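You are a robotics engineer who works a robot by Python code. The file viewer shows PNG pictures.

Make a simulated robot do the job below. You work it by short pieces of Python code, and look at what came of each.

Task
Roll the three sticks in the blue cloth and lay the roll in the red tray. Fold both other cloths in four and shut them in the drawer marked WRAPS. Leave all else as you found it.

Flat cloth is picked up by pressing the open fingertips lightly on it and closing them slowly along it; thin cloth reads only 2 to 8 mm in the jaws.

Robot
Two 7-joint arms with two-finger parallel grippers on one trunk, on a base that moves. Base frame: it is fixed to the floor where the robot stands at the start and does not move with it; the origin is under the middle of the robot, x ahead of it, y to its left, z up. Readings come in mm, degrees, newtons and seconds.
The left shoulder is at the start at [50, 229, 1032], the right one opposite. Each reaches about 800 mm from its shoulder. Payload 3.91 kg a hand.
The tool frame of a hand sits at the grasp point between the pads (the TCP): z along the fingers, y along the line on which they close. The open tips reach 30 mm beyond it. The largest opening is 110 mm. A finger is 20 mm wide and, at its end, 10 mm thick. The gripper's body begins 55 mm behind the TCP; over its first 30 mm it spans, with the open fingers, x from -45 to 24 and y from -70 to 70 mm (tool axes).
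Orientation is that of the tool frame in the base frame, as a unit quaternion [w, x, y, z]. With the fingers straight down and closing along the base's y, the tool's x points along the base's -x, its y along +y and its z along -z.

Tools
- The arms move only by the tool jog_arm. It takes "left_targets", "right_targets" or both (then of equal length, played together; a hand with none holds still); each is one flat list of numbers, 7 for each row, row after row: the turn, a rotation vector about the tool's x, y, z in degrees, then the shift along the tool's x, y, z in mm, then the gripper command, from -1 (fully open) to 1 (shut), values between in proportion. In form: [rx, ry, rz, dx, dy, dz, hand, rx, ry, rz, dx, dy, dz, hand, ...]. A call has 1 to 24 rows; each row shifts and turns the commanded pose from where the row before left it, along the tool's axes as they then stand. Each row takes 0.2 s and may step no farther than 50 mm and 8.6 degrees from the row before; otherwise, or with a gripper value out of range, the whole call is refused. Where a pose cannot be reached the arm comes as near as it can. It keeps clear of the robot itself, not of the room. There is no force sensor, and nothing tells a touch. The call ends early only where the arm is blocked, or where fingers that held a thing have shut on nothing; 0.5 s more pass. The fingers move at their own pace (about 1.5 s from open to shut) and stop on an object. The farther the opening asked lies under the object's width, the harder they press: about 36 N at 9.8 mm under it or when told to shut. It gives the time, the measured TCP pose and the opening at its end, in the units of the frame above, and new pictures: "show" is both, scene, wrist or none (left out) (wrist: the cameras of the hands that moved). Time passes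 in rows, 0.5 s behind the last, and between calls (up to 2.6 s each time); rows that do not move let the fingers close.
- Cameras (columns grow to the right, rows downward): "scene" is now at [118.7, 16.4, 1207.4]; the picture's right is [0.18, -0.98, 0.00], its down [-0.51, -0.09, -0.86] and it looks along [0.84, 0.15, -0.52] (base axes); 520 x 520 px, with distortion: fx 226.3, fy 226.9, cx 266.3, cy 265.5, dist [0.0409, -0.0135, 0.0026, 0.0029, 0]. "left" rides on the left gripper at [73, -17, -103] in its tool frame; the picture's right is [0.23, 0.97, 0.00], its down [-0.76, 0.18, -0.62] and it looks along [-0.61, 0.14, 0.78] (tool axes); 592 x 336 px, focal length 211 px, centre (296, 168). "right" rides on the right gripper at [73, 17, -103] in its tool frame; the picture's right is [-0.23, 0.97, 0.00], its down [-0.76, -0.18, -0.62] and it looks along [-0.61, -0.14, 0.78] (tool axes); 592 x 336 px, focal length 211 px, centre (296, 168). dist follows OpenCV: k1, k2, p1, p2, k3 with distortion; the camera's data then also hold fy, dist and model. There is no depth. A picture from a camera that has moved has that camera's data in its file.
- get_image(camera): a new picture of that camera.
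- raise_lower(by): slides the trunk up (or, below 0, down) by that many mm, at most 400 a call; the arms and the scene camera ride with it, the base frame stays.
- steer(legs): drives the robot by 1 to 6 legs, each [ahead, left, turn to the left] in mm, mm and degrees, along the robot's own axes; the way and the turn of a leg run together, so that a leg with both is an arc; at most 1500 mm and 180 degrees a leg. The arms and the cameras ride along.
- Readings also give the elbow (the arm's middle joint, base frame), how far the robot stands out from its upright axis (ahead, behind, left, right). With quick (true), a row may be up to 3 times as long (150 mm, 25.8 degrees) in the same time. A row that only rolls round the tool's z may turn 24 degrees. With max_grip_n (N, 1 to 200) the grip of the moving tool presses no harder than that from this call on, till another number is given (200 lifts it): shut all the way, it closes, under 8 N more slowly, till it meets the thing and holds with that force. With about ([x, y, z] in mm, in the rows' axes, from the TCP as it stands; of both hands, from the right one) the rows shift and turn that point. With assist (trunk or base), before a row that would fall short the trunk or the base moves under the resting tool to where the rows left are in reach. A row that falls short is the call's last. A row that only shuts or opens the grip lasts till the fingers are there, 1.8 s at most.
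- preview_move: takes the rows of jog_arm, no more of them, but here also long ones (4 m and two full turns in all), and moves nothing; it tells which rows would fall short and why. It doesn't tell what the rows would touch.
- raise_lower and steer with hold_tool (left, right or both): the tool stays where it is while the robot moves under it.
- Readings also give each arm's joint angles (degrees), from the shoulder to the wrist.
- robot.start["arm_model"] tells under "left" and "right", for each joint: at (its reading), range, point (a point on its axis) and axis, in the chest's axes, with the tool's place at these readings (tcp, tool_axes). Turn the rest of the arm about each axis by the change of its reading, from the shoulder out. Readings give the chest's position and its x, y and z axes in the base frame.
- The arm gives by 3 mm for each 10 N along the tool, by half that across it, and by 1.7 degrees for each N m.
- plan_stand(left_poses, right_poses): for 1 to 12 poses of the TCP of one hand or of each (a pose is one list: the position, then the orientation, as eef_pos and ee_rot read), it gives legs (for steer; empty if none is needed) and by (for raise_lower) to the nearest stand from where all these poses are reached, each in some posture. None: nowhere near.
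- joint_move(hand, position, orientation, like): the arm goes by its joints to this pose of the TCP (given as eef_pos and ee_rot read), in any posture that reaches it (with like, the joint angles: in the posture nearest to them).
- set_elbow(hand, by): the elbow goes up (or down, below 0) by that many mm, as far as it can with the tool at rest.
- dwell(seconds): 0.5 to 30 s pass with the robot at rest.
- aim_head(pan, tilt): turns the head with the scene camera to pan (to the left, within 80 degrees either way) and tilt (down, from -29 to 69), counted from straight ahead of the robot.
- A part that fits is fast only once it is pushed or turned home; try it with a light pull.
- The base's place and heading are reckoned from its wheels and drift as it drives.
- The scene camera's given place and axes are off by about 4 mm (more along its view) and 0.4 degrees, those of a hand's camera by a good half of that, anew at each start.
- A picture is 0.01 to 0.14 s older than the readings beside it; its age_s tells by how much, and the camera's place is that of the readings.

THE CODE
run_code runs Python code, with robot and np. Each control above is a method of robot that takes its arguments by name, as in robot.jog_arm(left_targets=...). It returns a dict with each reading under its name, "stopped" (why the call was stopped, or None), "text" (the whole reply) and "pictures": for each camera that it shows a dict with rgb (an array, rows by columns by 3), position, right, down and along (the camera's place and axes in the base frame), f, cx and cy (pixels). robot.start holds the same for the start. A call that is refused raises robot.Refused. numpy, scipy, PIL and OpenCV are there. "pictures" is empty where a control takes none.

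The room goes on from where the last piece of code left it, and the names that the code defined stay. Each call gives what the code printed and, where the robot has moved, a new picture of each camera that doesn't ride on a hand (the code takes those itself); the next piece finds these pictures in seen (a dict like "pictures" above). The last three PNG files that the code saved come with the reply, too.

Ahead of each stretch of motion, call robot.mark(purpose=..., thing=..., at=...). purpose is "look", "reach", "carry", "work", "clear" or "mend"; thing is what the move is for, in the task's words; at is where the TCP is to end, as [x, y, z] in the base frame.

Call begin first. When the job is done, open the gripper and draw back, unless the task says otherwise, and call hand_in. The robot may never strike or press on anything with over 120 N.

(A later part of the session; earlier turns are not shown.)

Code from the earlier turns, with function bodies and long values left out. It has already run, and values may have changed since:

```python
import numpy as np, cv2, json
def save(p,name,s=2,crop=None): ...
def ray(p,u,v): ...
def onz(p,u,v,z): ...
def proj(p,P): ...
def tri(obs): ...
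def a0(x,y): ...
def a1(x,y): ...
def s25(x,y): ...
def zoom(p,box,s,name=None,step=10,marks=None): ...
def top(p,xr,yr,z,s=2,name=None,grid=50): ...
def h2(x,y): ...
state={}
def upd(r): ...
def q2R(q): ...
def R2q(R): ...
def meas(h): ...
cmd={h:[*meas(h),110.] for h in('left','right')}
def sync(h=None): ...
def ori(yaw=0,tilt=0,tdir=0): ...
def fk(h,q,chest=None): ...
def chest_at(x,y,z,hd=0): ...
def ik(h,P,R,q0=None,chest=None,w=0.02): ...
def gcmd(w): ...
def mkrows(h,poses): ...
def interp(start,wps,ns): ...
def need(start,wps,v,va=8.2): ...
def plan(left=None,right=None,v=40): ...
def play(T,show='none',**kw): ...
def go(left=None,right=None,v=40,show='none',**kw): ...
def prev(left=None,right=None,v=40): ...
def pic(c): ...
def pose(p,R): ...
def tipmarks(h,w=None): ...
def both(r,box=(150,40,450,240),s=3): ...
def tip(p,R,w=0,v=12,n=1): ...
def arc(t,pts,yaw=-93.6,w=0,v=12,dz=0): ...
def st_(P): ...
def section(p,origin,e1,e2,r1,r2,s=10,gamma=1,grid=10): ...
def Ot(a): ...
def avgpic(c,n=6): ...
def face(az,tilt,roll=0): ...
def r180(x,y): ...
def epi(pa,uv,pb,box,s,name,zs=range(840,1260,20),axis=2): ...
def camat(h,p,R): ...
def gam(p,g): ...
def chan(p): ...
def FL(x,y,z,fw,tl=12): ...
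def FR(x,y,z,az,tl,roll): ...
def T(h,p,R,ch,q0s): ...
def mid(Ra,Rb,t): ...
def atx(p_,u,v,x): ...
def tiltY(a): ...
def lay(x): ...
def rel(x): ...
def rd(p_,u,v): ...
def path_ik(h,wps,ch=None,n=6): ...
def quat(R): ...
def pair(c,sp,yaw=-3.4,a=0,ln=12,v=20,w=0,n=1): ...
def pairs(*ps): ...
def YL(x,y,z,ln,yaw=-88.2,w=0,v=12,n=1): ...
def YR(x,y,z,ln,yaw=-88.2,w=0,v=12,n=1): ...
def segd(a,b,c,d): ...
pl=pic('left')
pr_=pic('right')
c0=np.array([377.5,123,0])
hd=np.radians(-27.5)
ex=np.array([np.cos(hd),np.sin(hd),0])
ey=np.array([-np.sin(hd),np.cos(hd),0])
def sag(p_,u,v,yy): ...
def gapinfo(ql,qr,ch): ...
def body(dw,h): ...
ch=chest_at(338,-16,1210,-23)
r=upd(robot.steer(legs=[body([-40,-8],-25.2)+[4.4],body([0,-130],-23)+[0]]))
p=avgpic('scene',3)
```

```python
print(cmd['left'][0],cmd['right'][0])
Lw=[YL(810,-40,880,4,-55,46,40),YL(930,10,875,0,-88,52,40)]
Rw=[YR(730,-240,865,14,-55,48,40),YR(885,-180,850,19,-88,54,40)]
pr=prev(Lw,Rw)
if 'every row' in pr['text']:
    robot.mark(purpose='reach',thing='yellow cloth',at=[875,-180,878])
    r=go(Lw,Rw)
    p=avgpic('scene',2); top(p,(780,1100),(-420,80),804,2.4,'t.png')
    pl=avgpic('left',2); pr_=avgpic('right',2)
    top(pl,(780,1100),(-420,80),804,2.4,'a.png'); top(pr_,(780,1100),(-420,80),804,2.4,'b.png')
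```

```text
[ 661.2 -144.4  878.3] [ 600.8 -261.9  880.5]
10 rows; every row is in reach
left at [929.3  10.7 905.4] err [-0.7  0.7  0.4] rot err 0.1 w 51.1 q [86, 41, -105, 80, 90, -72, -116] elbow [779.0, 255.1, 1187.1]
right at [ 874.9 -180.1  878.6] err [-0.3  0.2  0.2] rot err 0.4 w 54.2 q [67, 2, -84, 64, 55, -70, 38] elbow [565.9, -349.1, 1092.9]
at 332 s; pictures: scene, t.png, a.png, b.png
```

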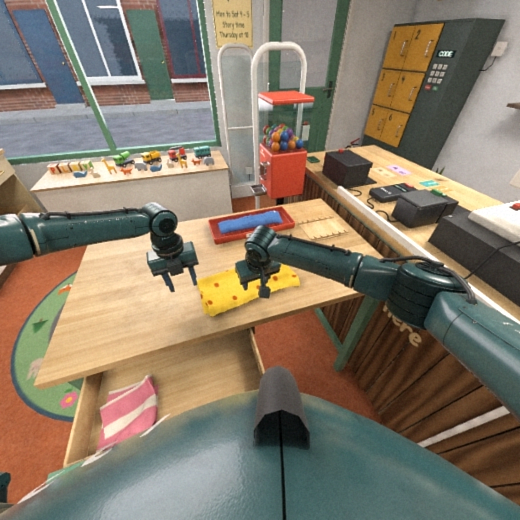

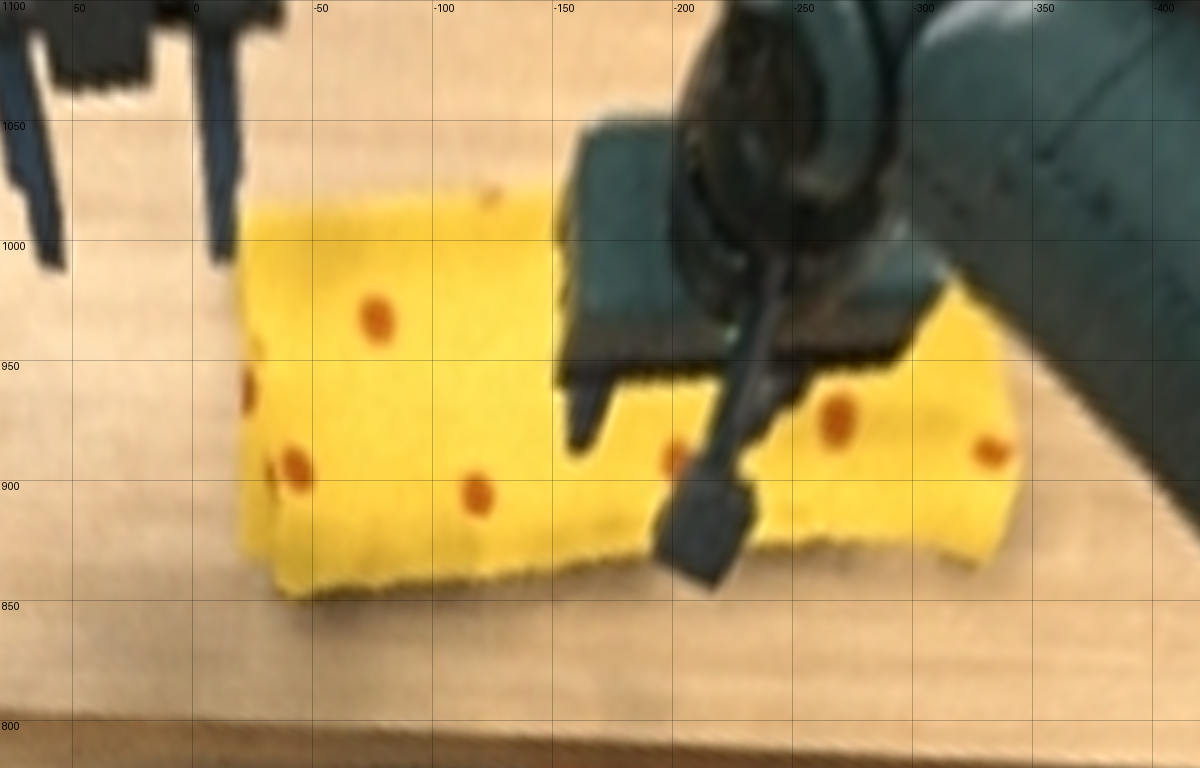

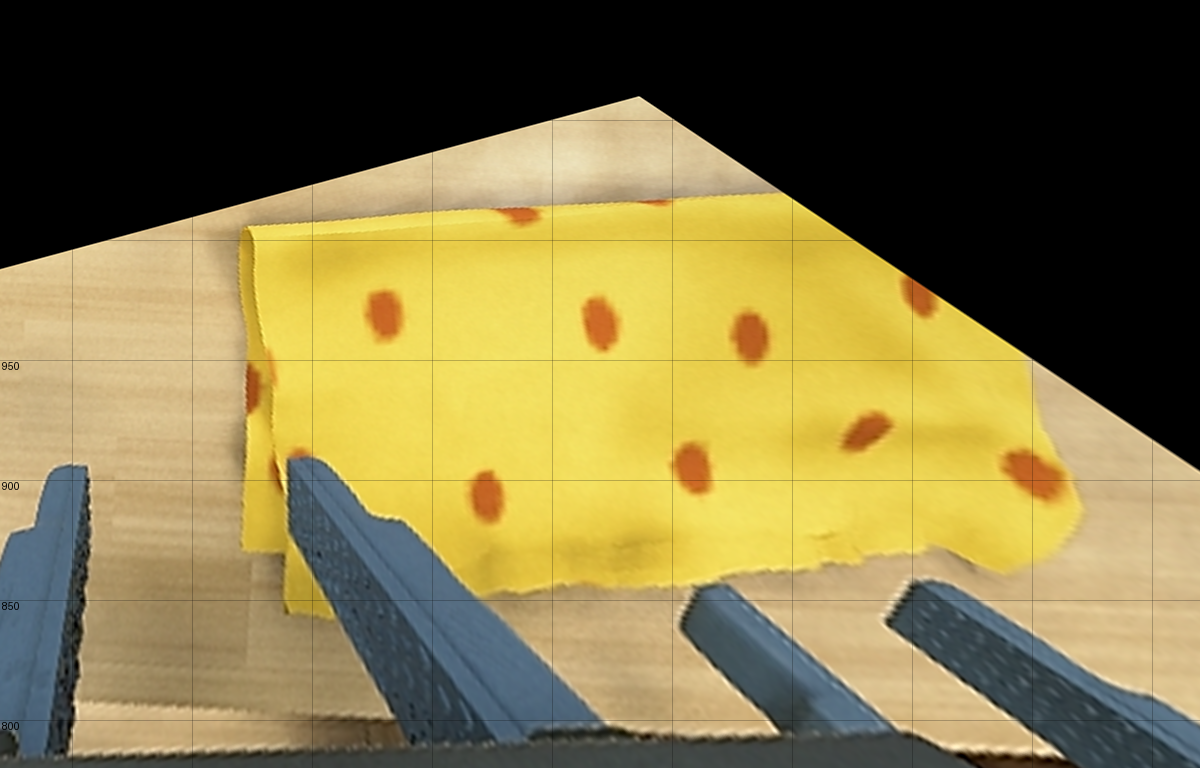

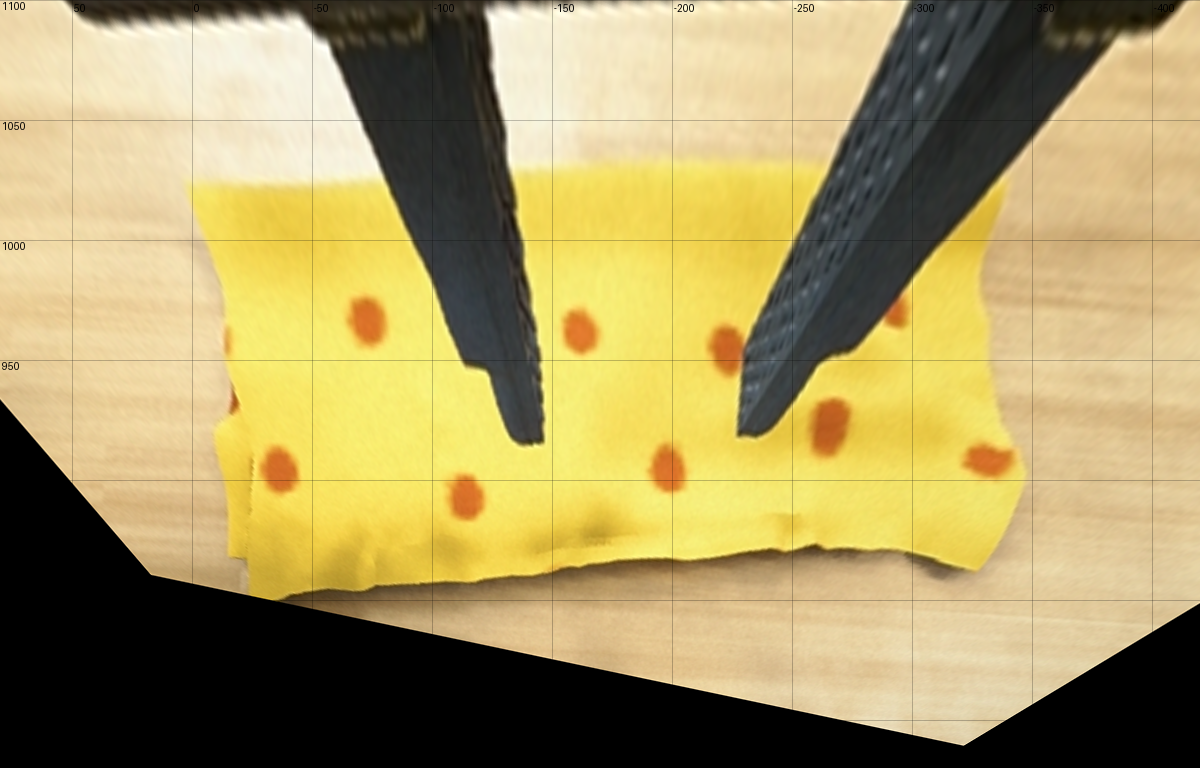

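```python
Rw=[YR(893,-177,822,19,-87.5,56,16),YR(895,-177,802.7,19,-87.5,56,7),(None,None,56,10,1)]
pr=prev(None,Rw)
if 'every row' in pr['text']:
    robot.mark(purpose='reach',thing='yellow cloth',at=[885,-177,831])
    r=go(None,Rw,show='wrist'); zoom(r['pictures']['right'],(100,0,500,240),3.5,'w.png',50)
```

```text
6 rows; every row is in reach
right at [ 885.1 -177.3  834.2] err [-0.1  0.1  3.1] rot err 0.4 w 54.2 q [64, -2, -84, 53, 54, -63, 34] elbow [565.9, -323.9, 1076.1]
at 333 s; pictures: scene, w.png
```

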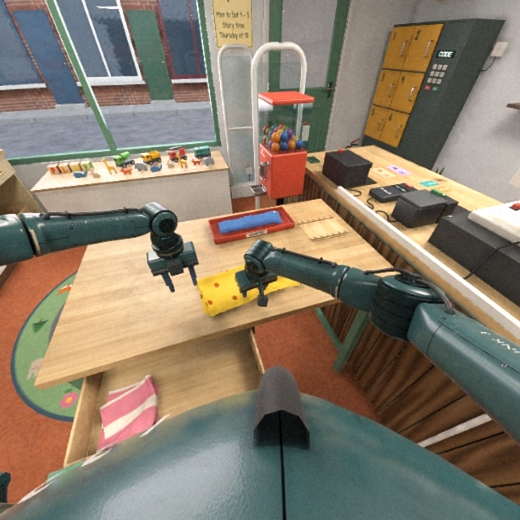

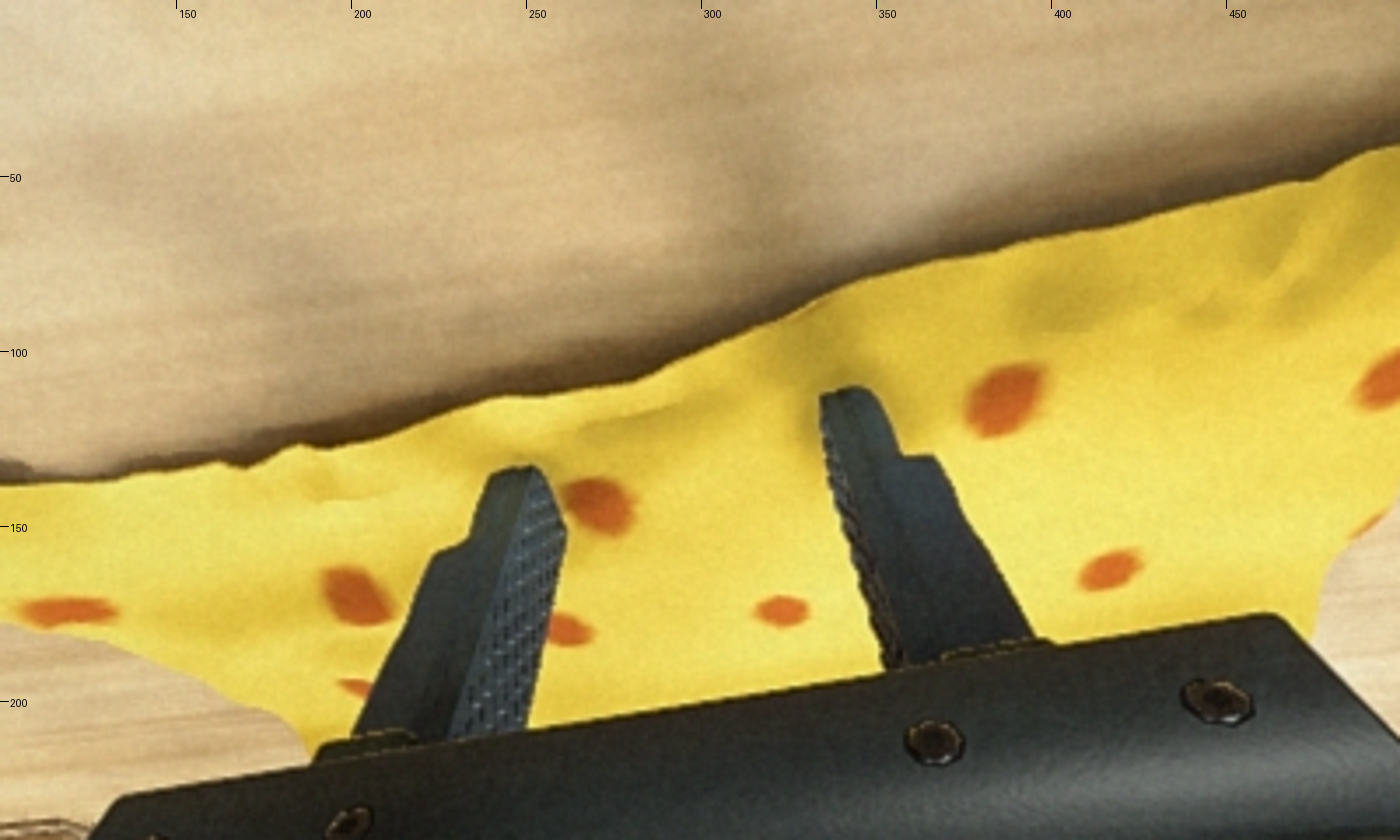

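```python
robot.mark(purpose='work',thing='yellow cloth',at=[885,-177,831])
r=go(None,[YR(895,-177,803.5,19,-87.5,0,7,9),(None,None,0,10,2)],show='wrist'); zoom(r['pictures']['right'],(100,0,500,240),3.5,'w.png',50)
pl=avgpic('left',2); top(pl,(780,1100),(-420,80),804,2.4,'a.png')
```

```text
right at [ 885.8 -176.3  836.6] err [0.6 1.1 4.7] rot err 0.3 w 8.7 q [64, -2, -84, 53, 54, -64, 33] elbow [566.8, -323.2, 1076.0]
at 338 s; pictures: scene, w.png, a.png
```

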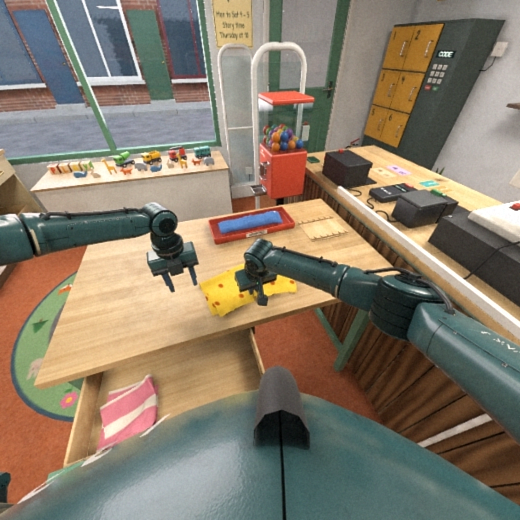

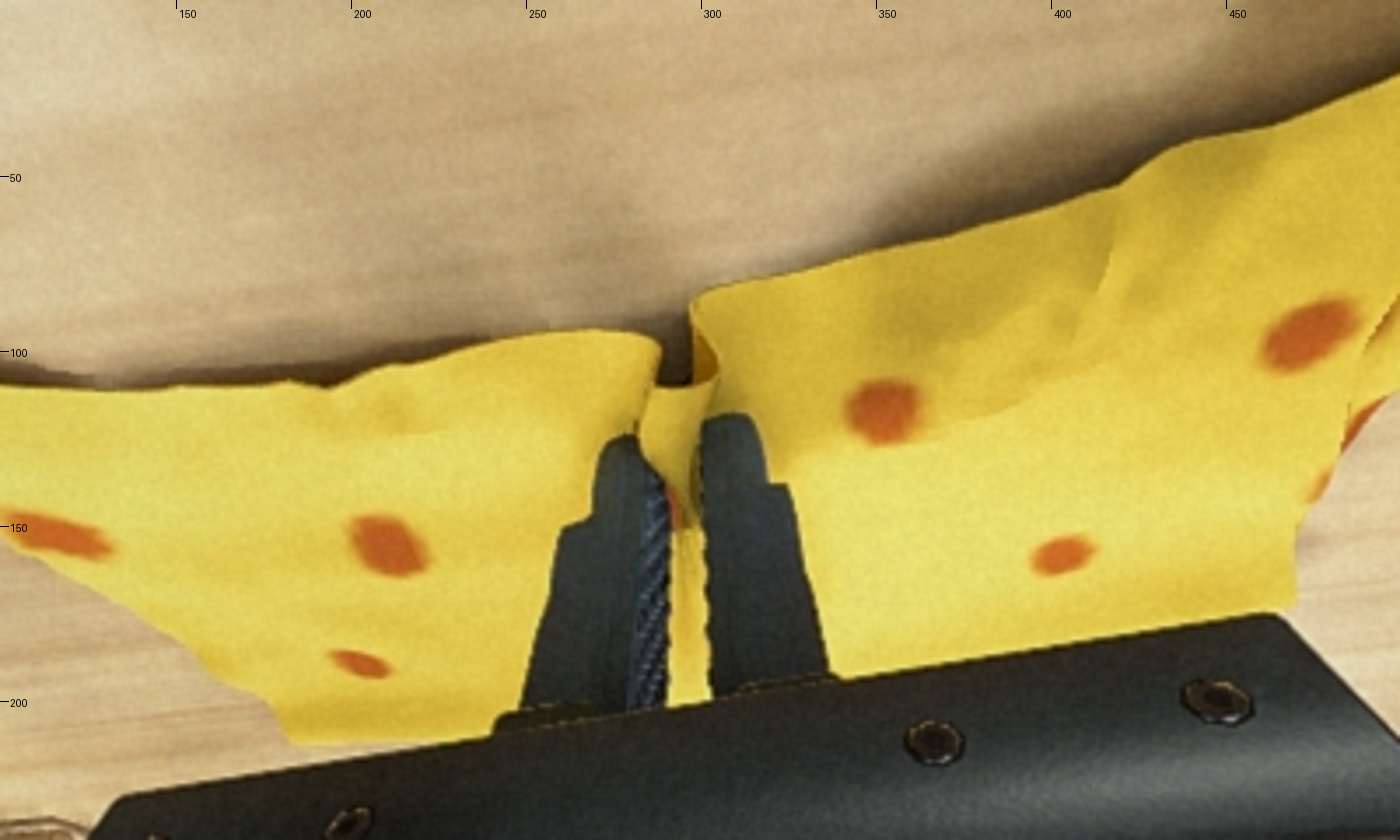

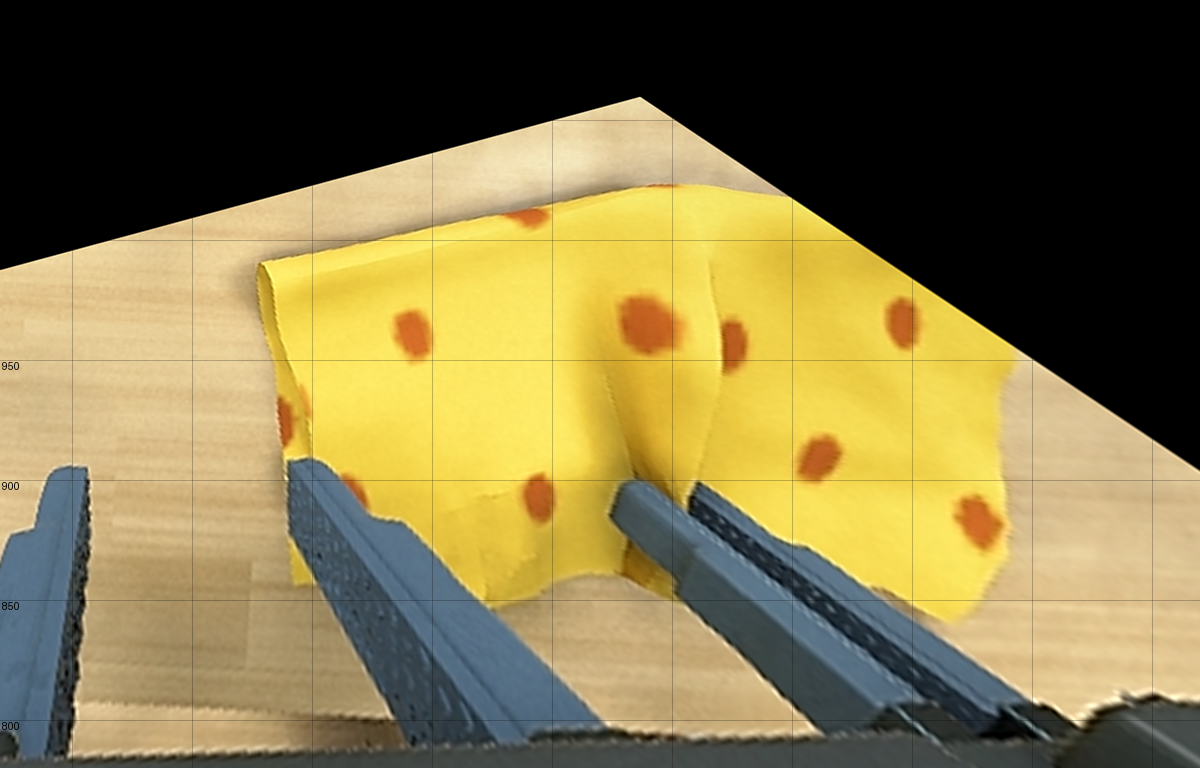

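```python
r=go(None,[YR(893,-176,818,19,-87.5,0,7),YR(868,-172,822,20,-87.5,0,10)],show='wrist'); zoom(r['pictures']['right'],(100,0,500,240),3.5,'w.png',50)
pl=avgpic('left',2); top(pl,(780,1100),(-420,80),804,2.4,'a.png')
```

```text
right at [ 857.6 -172.4  850.5] err [-0.1  0.   0.3] rot err 0.5 w 8.4 q [64, 4, -86, 67, 53, -67, 41] elbow [556.8, -353.9, 1078.2]
at 339 s; pictures: scene, w.png, a.png
```

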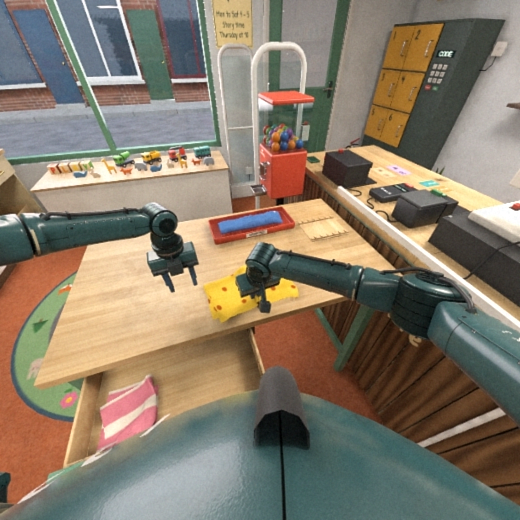

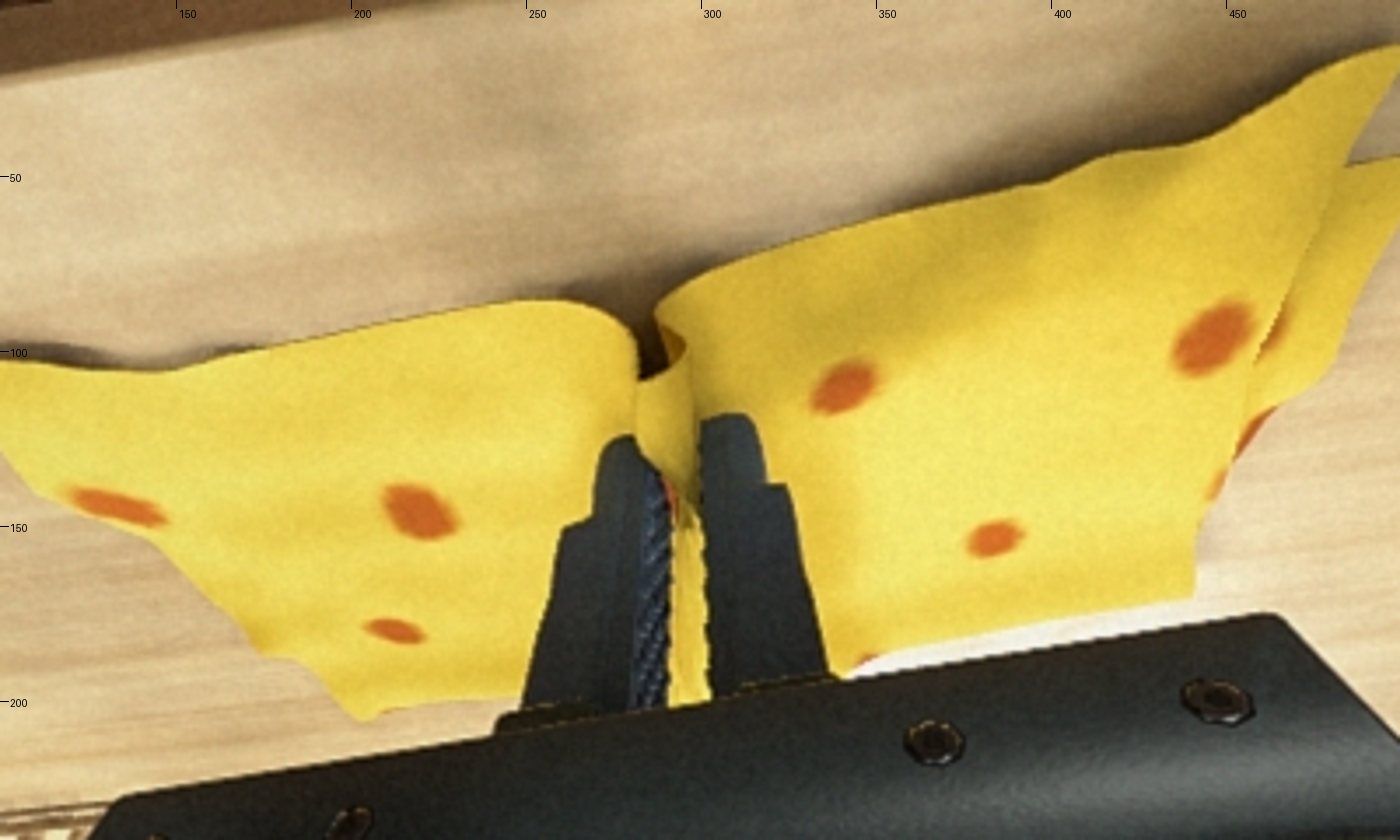

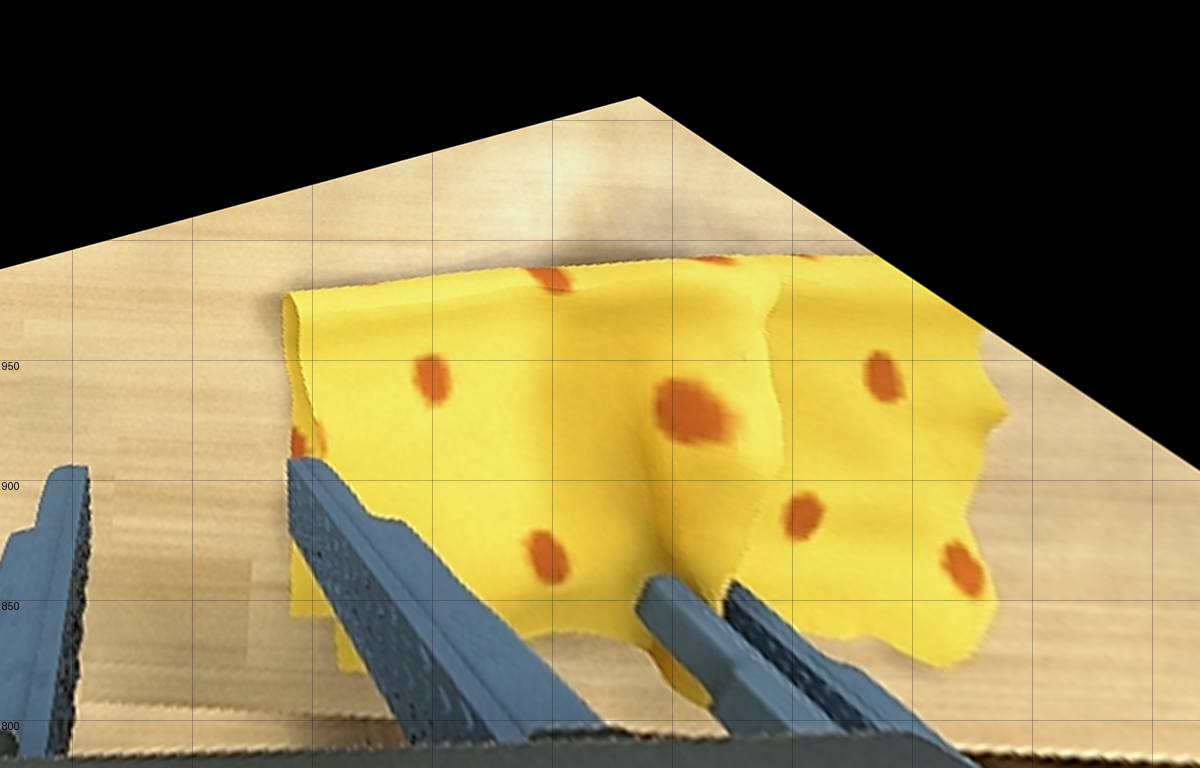

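```python
Lw=[YL(945,-50,875,0,-88,54,30),YL(945,-140,868,-3,-88,56,25)]
Rw=[YR(832,-166,820,21,-87.5,0,12),YR(829,-165,818,21,-87.5,0,12)]
pr=prev(Lw,Rw)
if 'every row' in pr['text']:
    r=go(Lw,Rw,show='wrist'); both(r,(60,0,540,240),1.9)
    pl=avgpic('left',2); top(pl,(760,1040),(-360,20),804,3,'a.png',20)
    p=avgpic('scene',2); zoom(p,(180,240,320,340),7,'t.png')
```

```text
8 rows; every row is in reach
left at [ 943.  -139.5  899.2] err [-0.4  0.6  1.2] rot err 0.4 w 55.2 q [83, 13, -102, 51, 91, -73, -116] elbow [778.1, 106.1, 1165.9]
right at [ 817.1 -164.3  846.3] err [-1.2  1.2  0.3] rot err 0.3 w 8.4 q [62, 9, -87, 80, 48, -70, 49] elbow [538.8, -377.9, 1065.0]
at 342 s; pictures: scene, w.png, a.png, t.png
```

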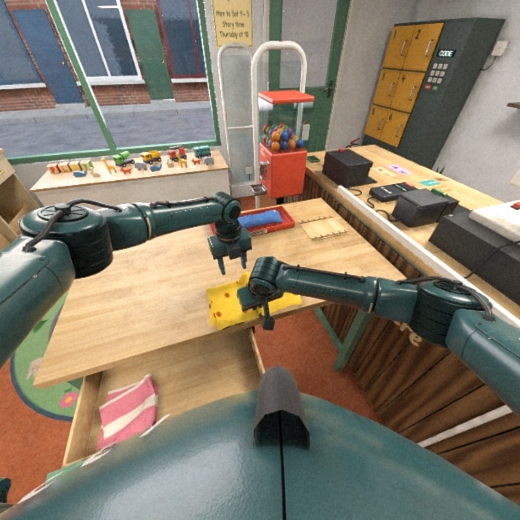

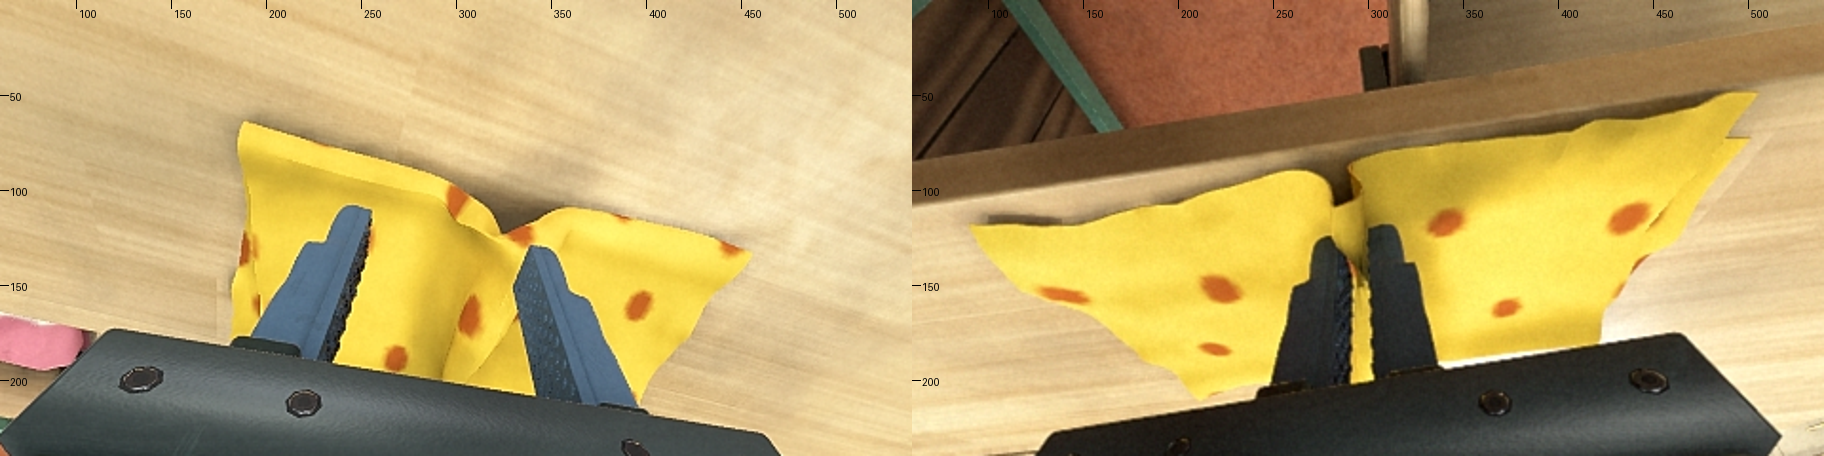

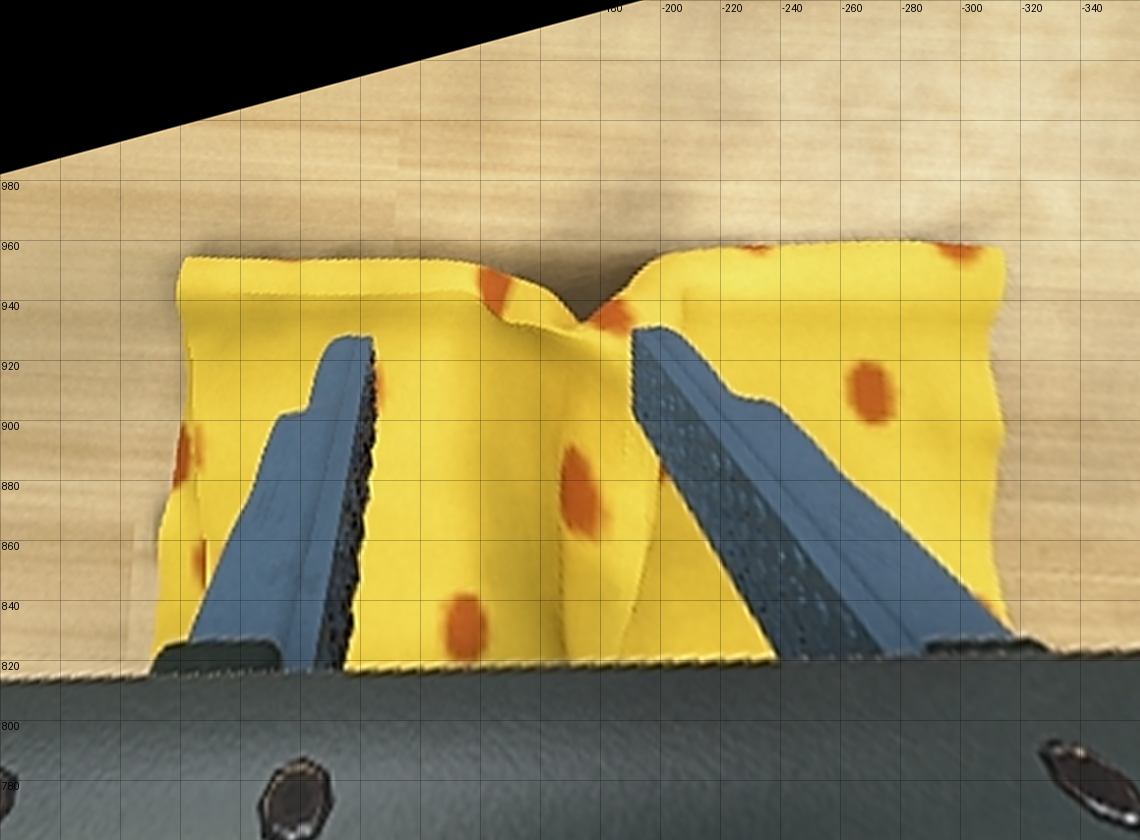

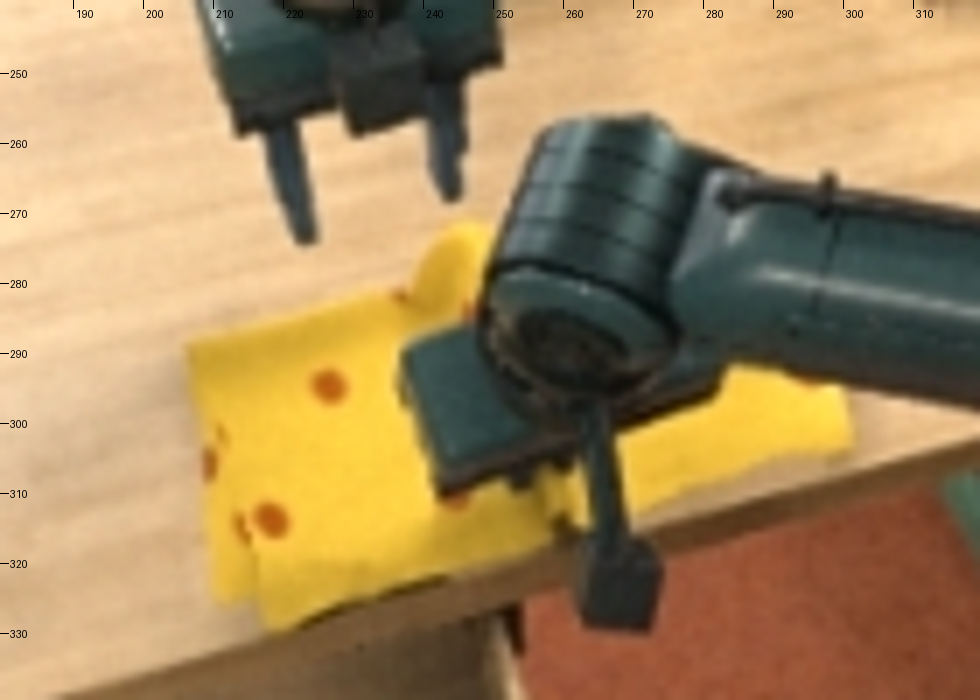

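```python
Lw=[YL(938,-163,858,-1,-88,64,20),YL(937,-164,825,-1,-88,64,12)]
pr=prev(Lw,None)
if 'every row' in pr['text']:
    robot.mark(purpose='reach',thing='yellow cloth',at=[937,-164,855])
    r=go(Lw,None,show='wrist'); zoom(r['pictures']['left'],(100,0,500,240),3.5,'w.png',50)
    p=avgpic('scene',2); zoom(p,(180,240,320,340),7,'t.png')
```

```text
5 rows; every row is in reach
left at [ 936.  -163.2  855.4] err [-0.5  0.8  0.4] rot err 0.3 w 64.2 q [77, 5, -102, 38, 92, -71, -121] elbow [759.0, 64.9, 1138.1]
at 343 s; pictures: scene, w.png, t.png
```

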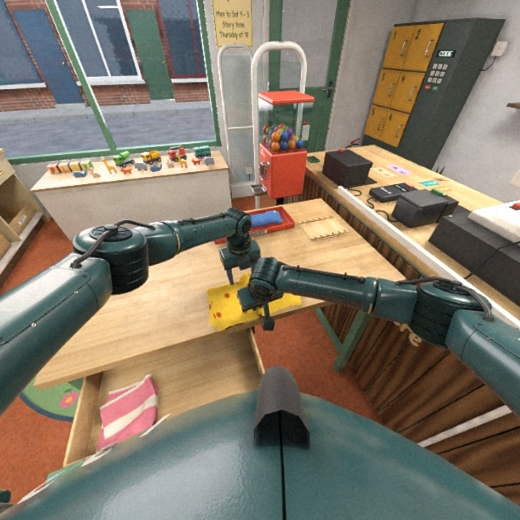

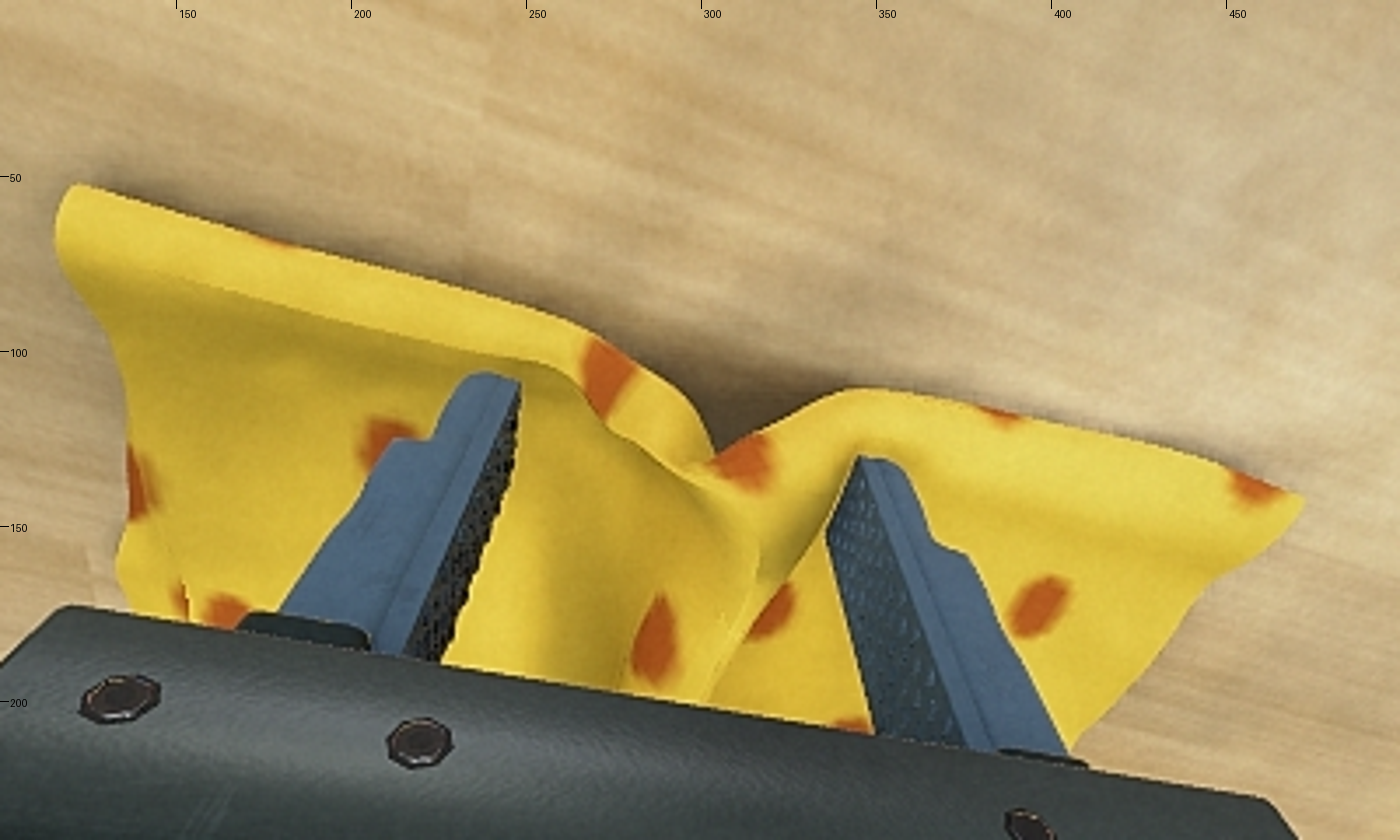

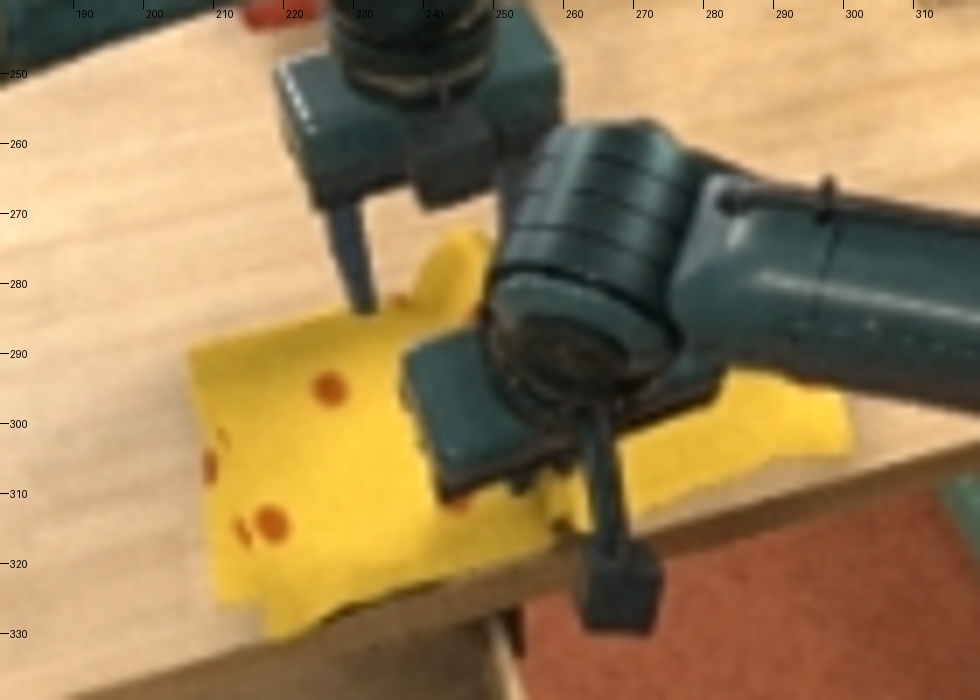

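```python
p2=r['pictures']['left']
print('apex',tri([(pl,322.5,123),(p2,304,129)]))
print('dotR',tri([(pl,333,123),(p2,312,131.5)]),'dotL',tri([(pl,300,106),(p2,273,107)]),'dot ridge',tri([(pl,307,166),(p2,287,182.5)]))
print('ends',tri([(pl,187.5,64),(p2,122,52)]),tri([(pl,455,133),(p2,472,141.5)]))
```

```text
apex (array([ 934.7, -170.3,  811.5]), [array([0., 0.]), array([-0.1, -0.1])])
dotR (array([ 949.9, -169.8,  844.4]), [array([-0.2, -0.3]), array([0.2, 0.4])]) dotL (array([ 946.6, -143.8,  814. ]), [array([-0.1, -0.3]), array([0.1, 0.4])]) dot ridge (array([ 890.3, -167.4,  825.7]), [array([0.4, 0.4]), array([-0.5, -0.5])])
ends (array([953.7, -41.4, 803.8]), [array([-0. , -0.1]), array([0.1, 0.1])]) (array([ 959.3, -304.7,  812.7]), [array([ 0., -0.]), array([-0.1,  0.1])])
at 343 s; pictures: none, as the robot has not moved
```

```python
robot.mark(purpose='work',thing='yellow cloth',at=[938,-168,849])
Lw=[YL(938.5,-168,819,-1,-88,58,8,2),(None,None,0,10,7),(None,None,0,10,2)]
r=go(Lw,None,show='wrist'); r['pictures']['right']=pic('right'); both(r,(100,0,500,240),2.3)
```

```text
left at [ 937.7 -167.6  849.6] err [-0.3  0.4  0.6] rot err 0.3 w 2.5 q [76, 2, -102, 33, 92, -71, -123] elbow [753.2, 53.8, 1133.0]
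at 357 s; pictures: scene, w.png
```

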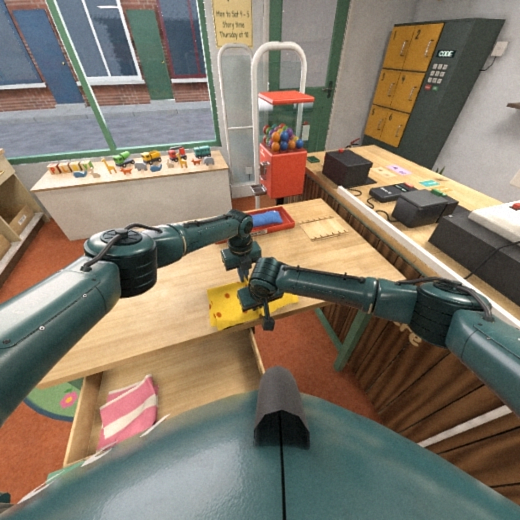

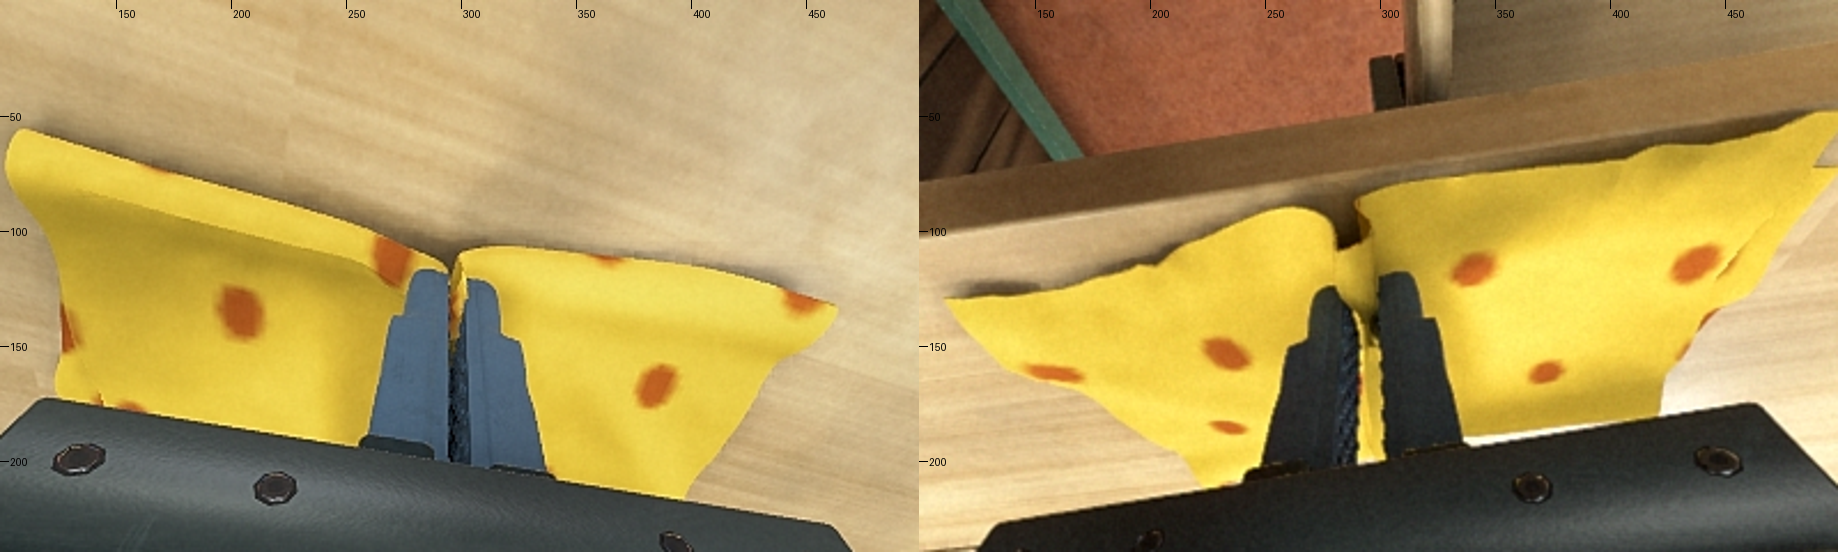

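```python
r=go([YL(936,-167,860,1,-88,0,12)],[YR(828,-167,860,19,-88,0,12)],show='wrist'); both(r,(100,0,500,240),2.3)
p=avgpic('scene',2); zoom(p,(180,240,320,340),7,'t.png')
```

```text
left at [ 936.7 -166.3  890.6] err [0.2 0.7 0.6] rot err 0.3 w 2.5 q [80, 5, -100, 38, 93, -76, -122] elbow [762.3, 65.0, 1153.9]
right at [ 817.  -165.9  889.3] err [-1.2  1.4  0.9] rot err 0.2 w 8.4 q [66, 10, -85, 83, 52, -75, 50] elbow [547.1, -382.8, 1089.0]
at 358 s; pictures: scene, w.png, t.png
```

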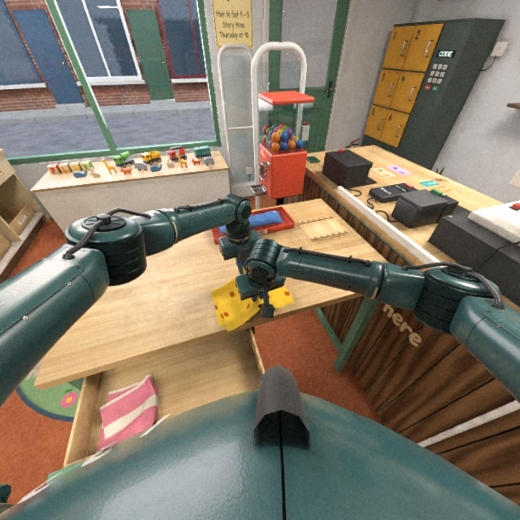

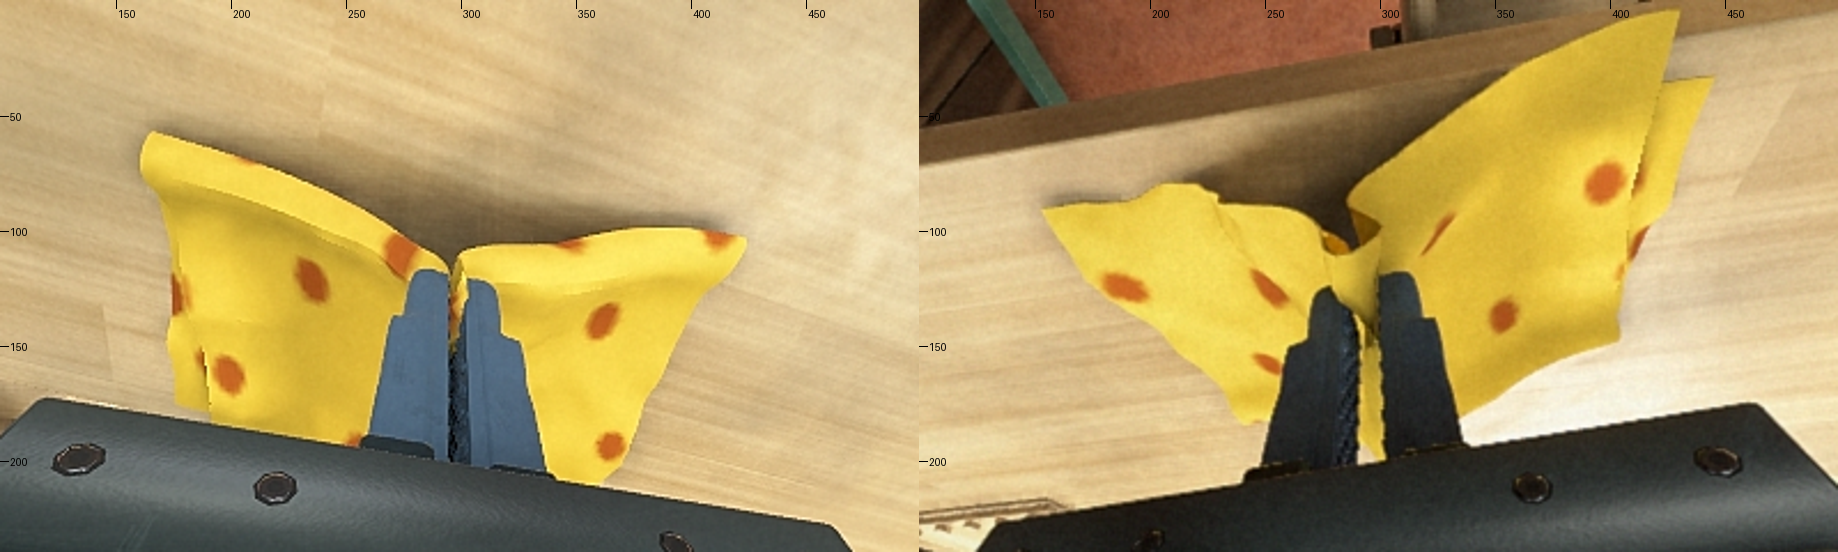

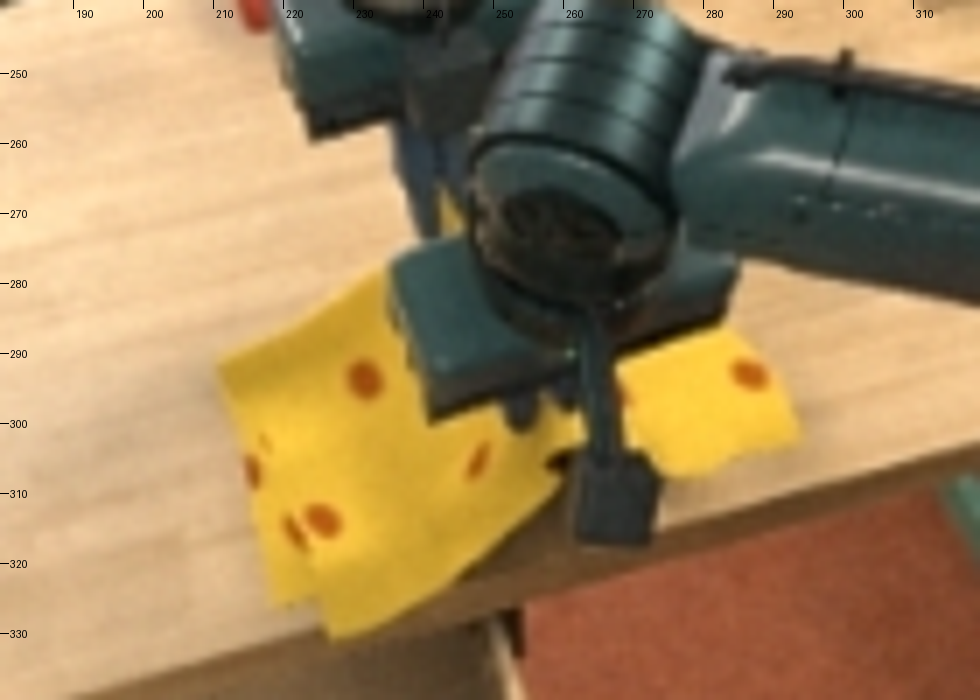

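```python
def pair2(c,sp,yaw=-2.8,a=0,lnL=8,lnR=13,v=20,w=0,n=1):
    return (pair(c,sp,yaw,a,lnL,v,w,n)[0],pair(c,sp,yaw,a,lnR,v,w,n)[1])
Lw,Rw=pairs(pair2((880,-166,950),108.5,-88,0,2,18,v=18),pair2((858,-130,960),108.5,-68,0,4,17,v=20),pair2((800,-30,960),108.5,-28,0,7,14,v=24),pair2((752,27,955),108.5,v=22))
L2,R2=pairs(pair2((750,28,905),108.5,a=8),pair2((768,27,865),108.5,a=24),pair2((781,26,832),108.5,a=32),pair2((745,28,808),108.5,a=30),pair2((700,30,760),108.5,a=22),pair2((670,32,712),108.5,a=12))
pr=prev(Lw+L2,Rw+R2)
if 'every row' in pr['text']:
    robot.mark(purpose='carry',thing='yellow cloth',at=[755,85,985])
    r=go(Lw,Rw,show='wrist'); both(r,(0,0,592,260),1.55)
    p=avgpic('scene',2); zoom(p,(60,250,300,480),4.5,'t.png')
```

```text
40 rows; every row is in reach
left at [754.3  85.7 985.2] err [-0.6  0.3  0.5] rot err 0.3 w 2.5 q [94, 73, -103, 131, 87, -74, -12] elbow [692.1, 404.0, 1214.1]
right at [747.7 -32.9 984.3] err [-1.3  1.   0.1] rot err 0.3 w 8.1 q [76, -2, -82, 85, 81, -85, -25] elbow [587.9, -330.0, 1138.9]
at 364 s; pictures: scene, w.png, t.png
```

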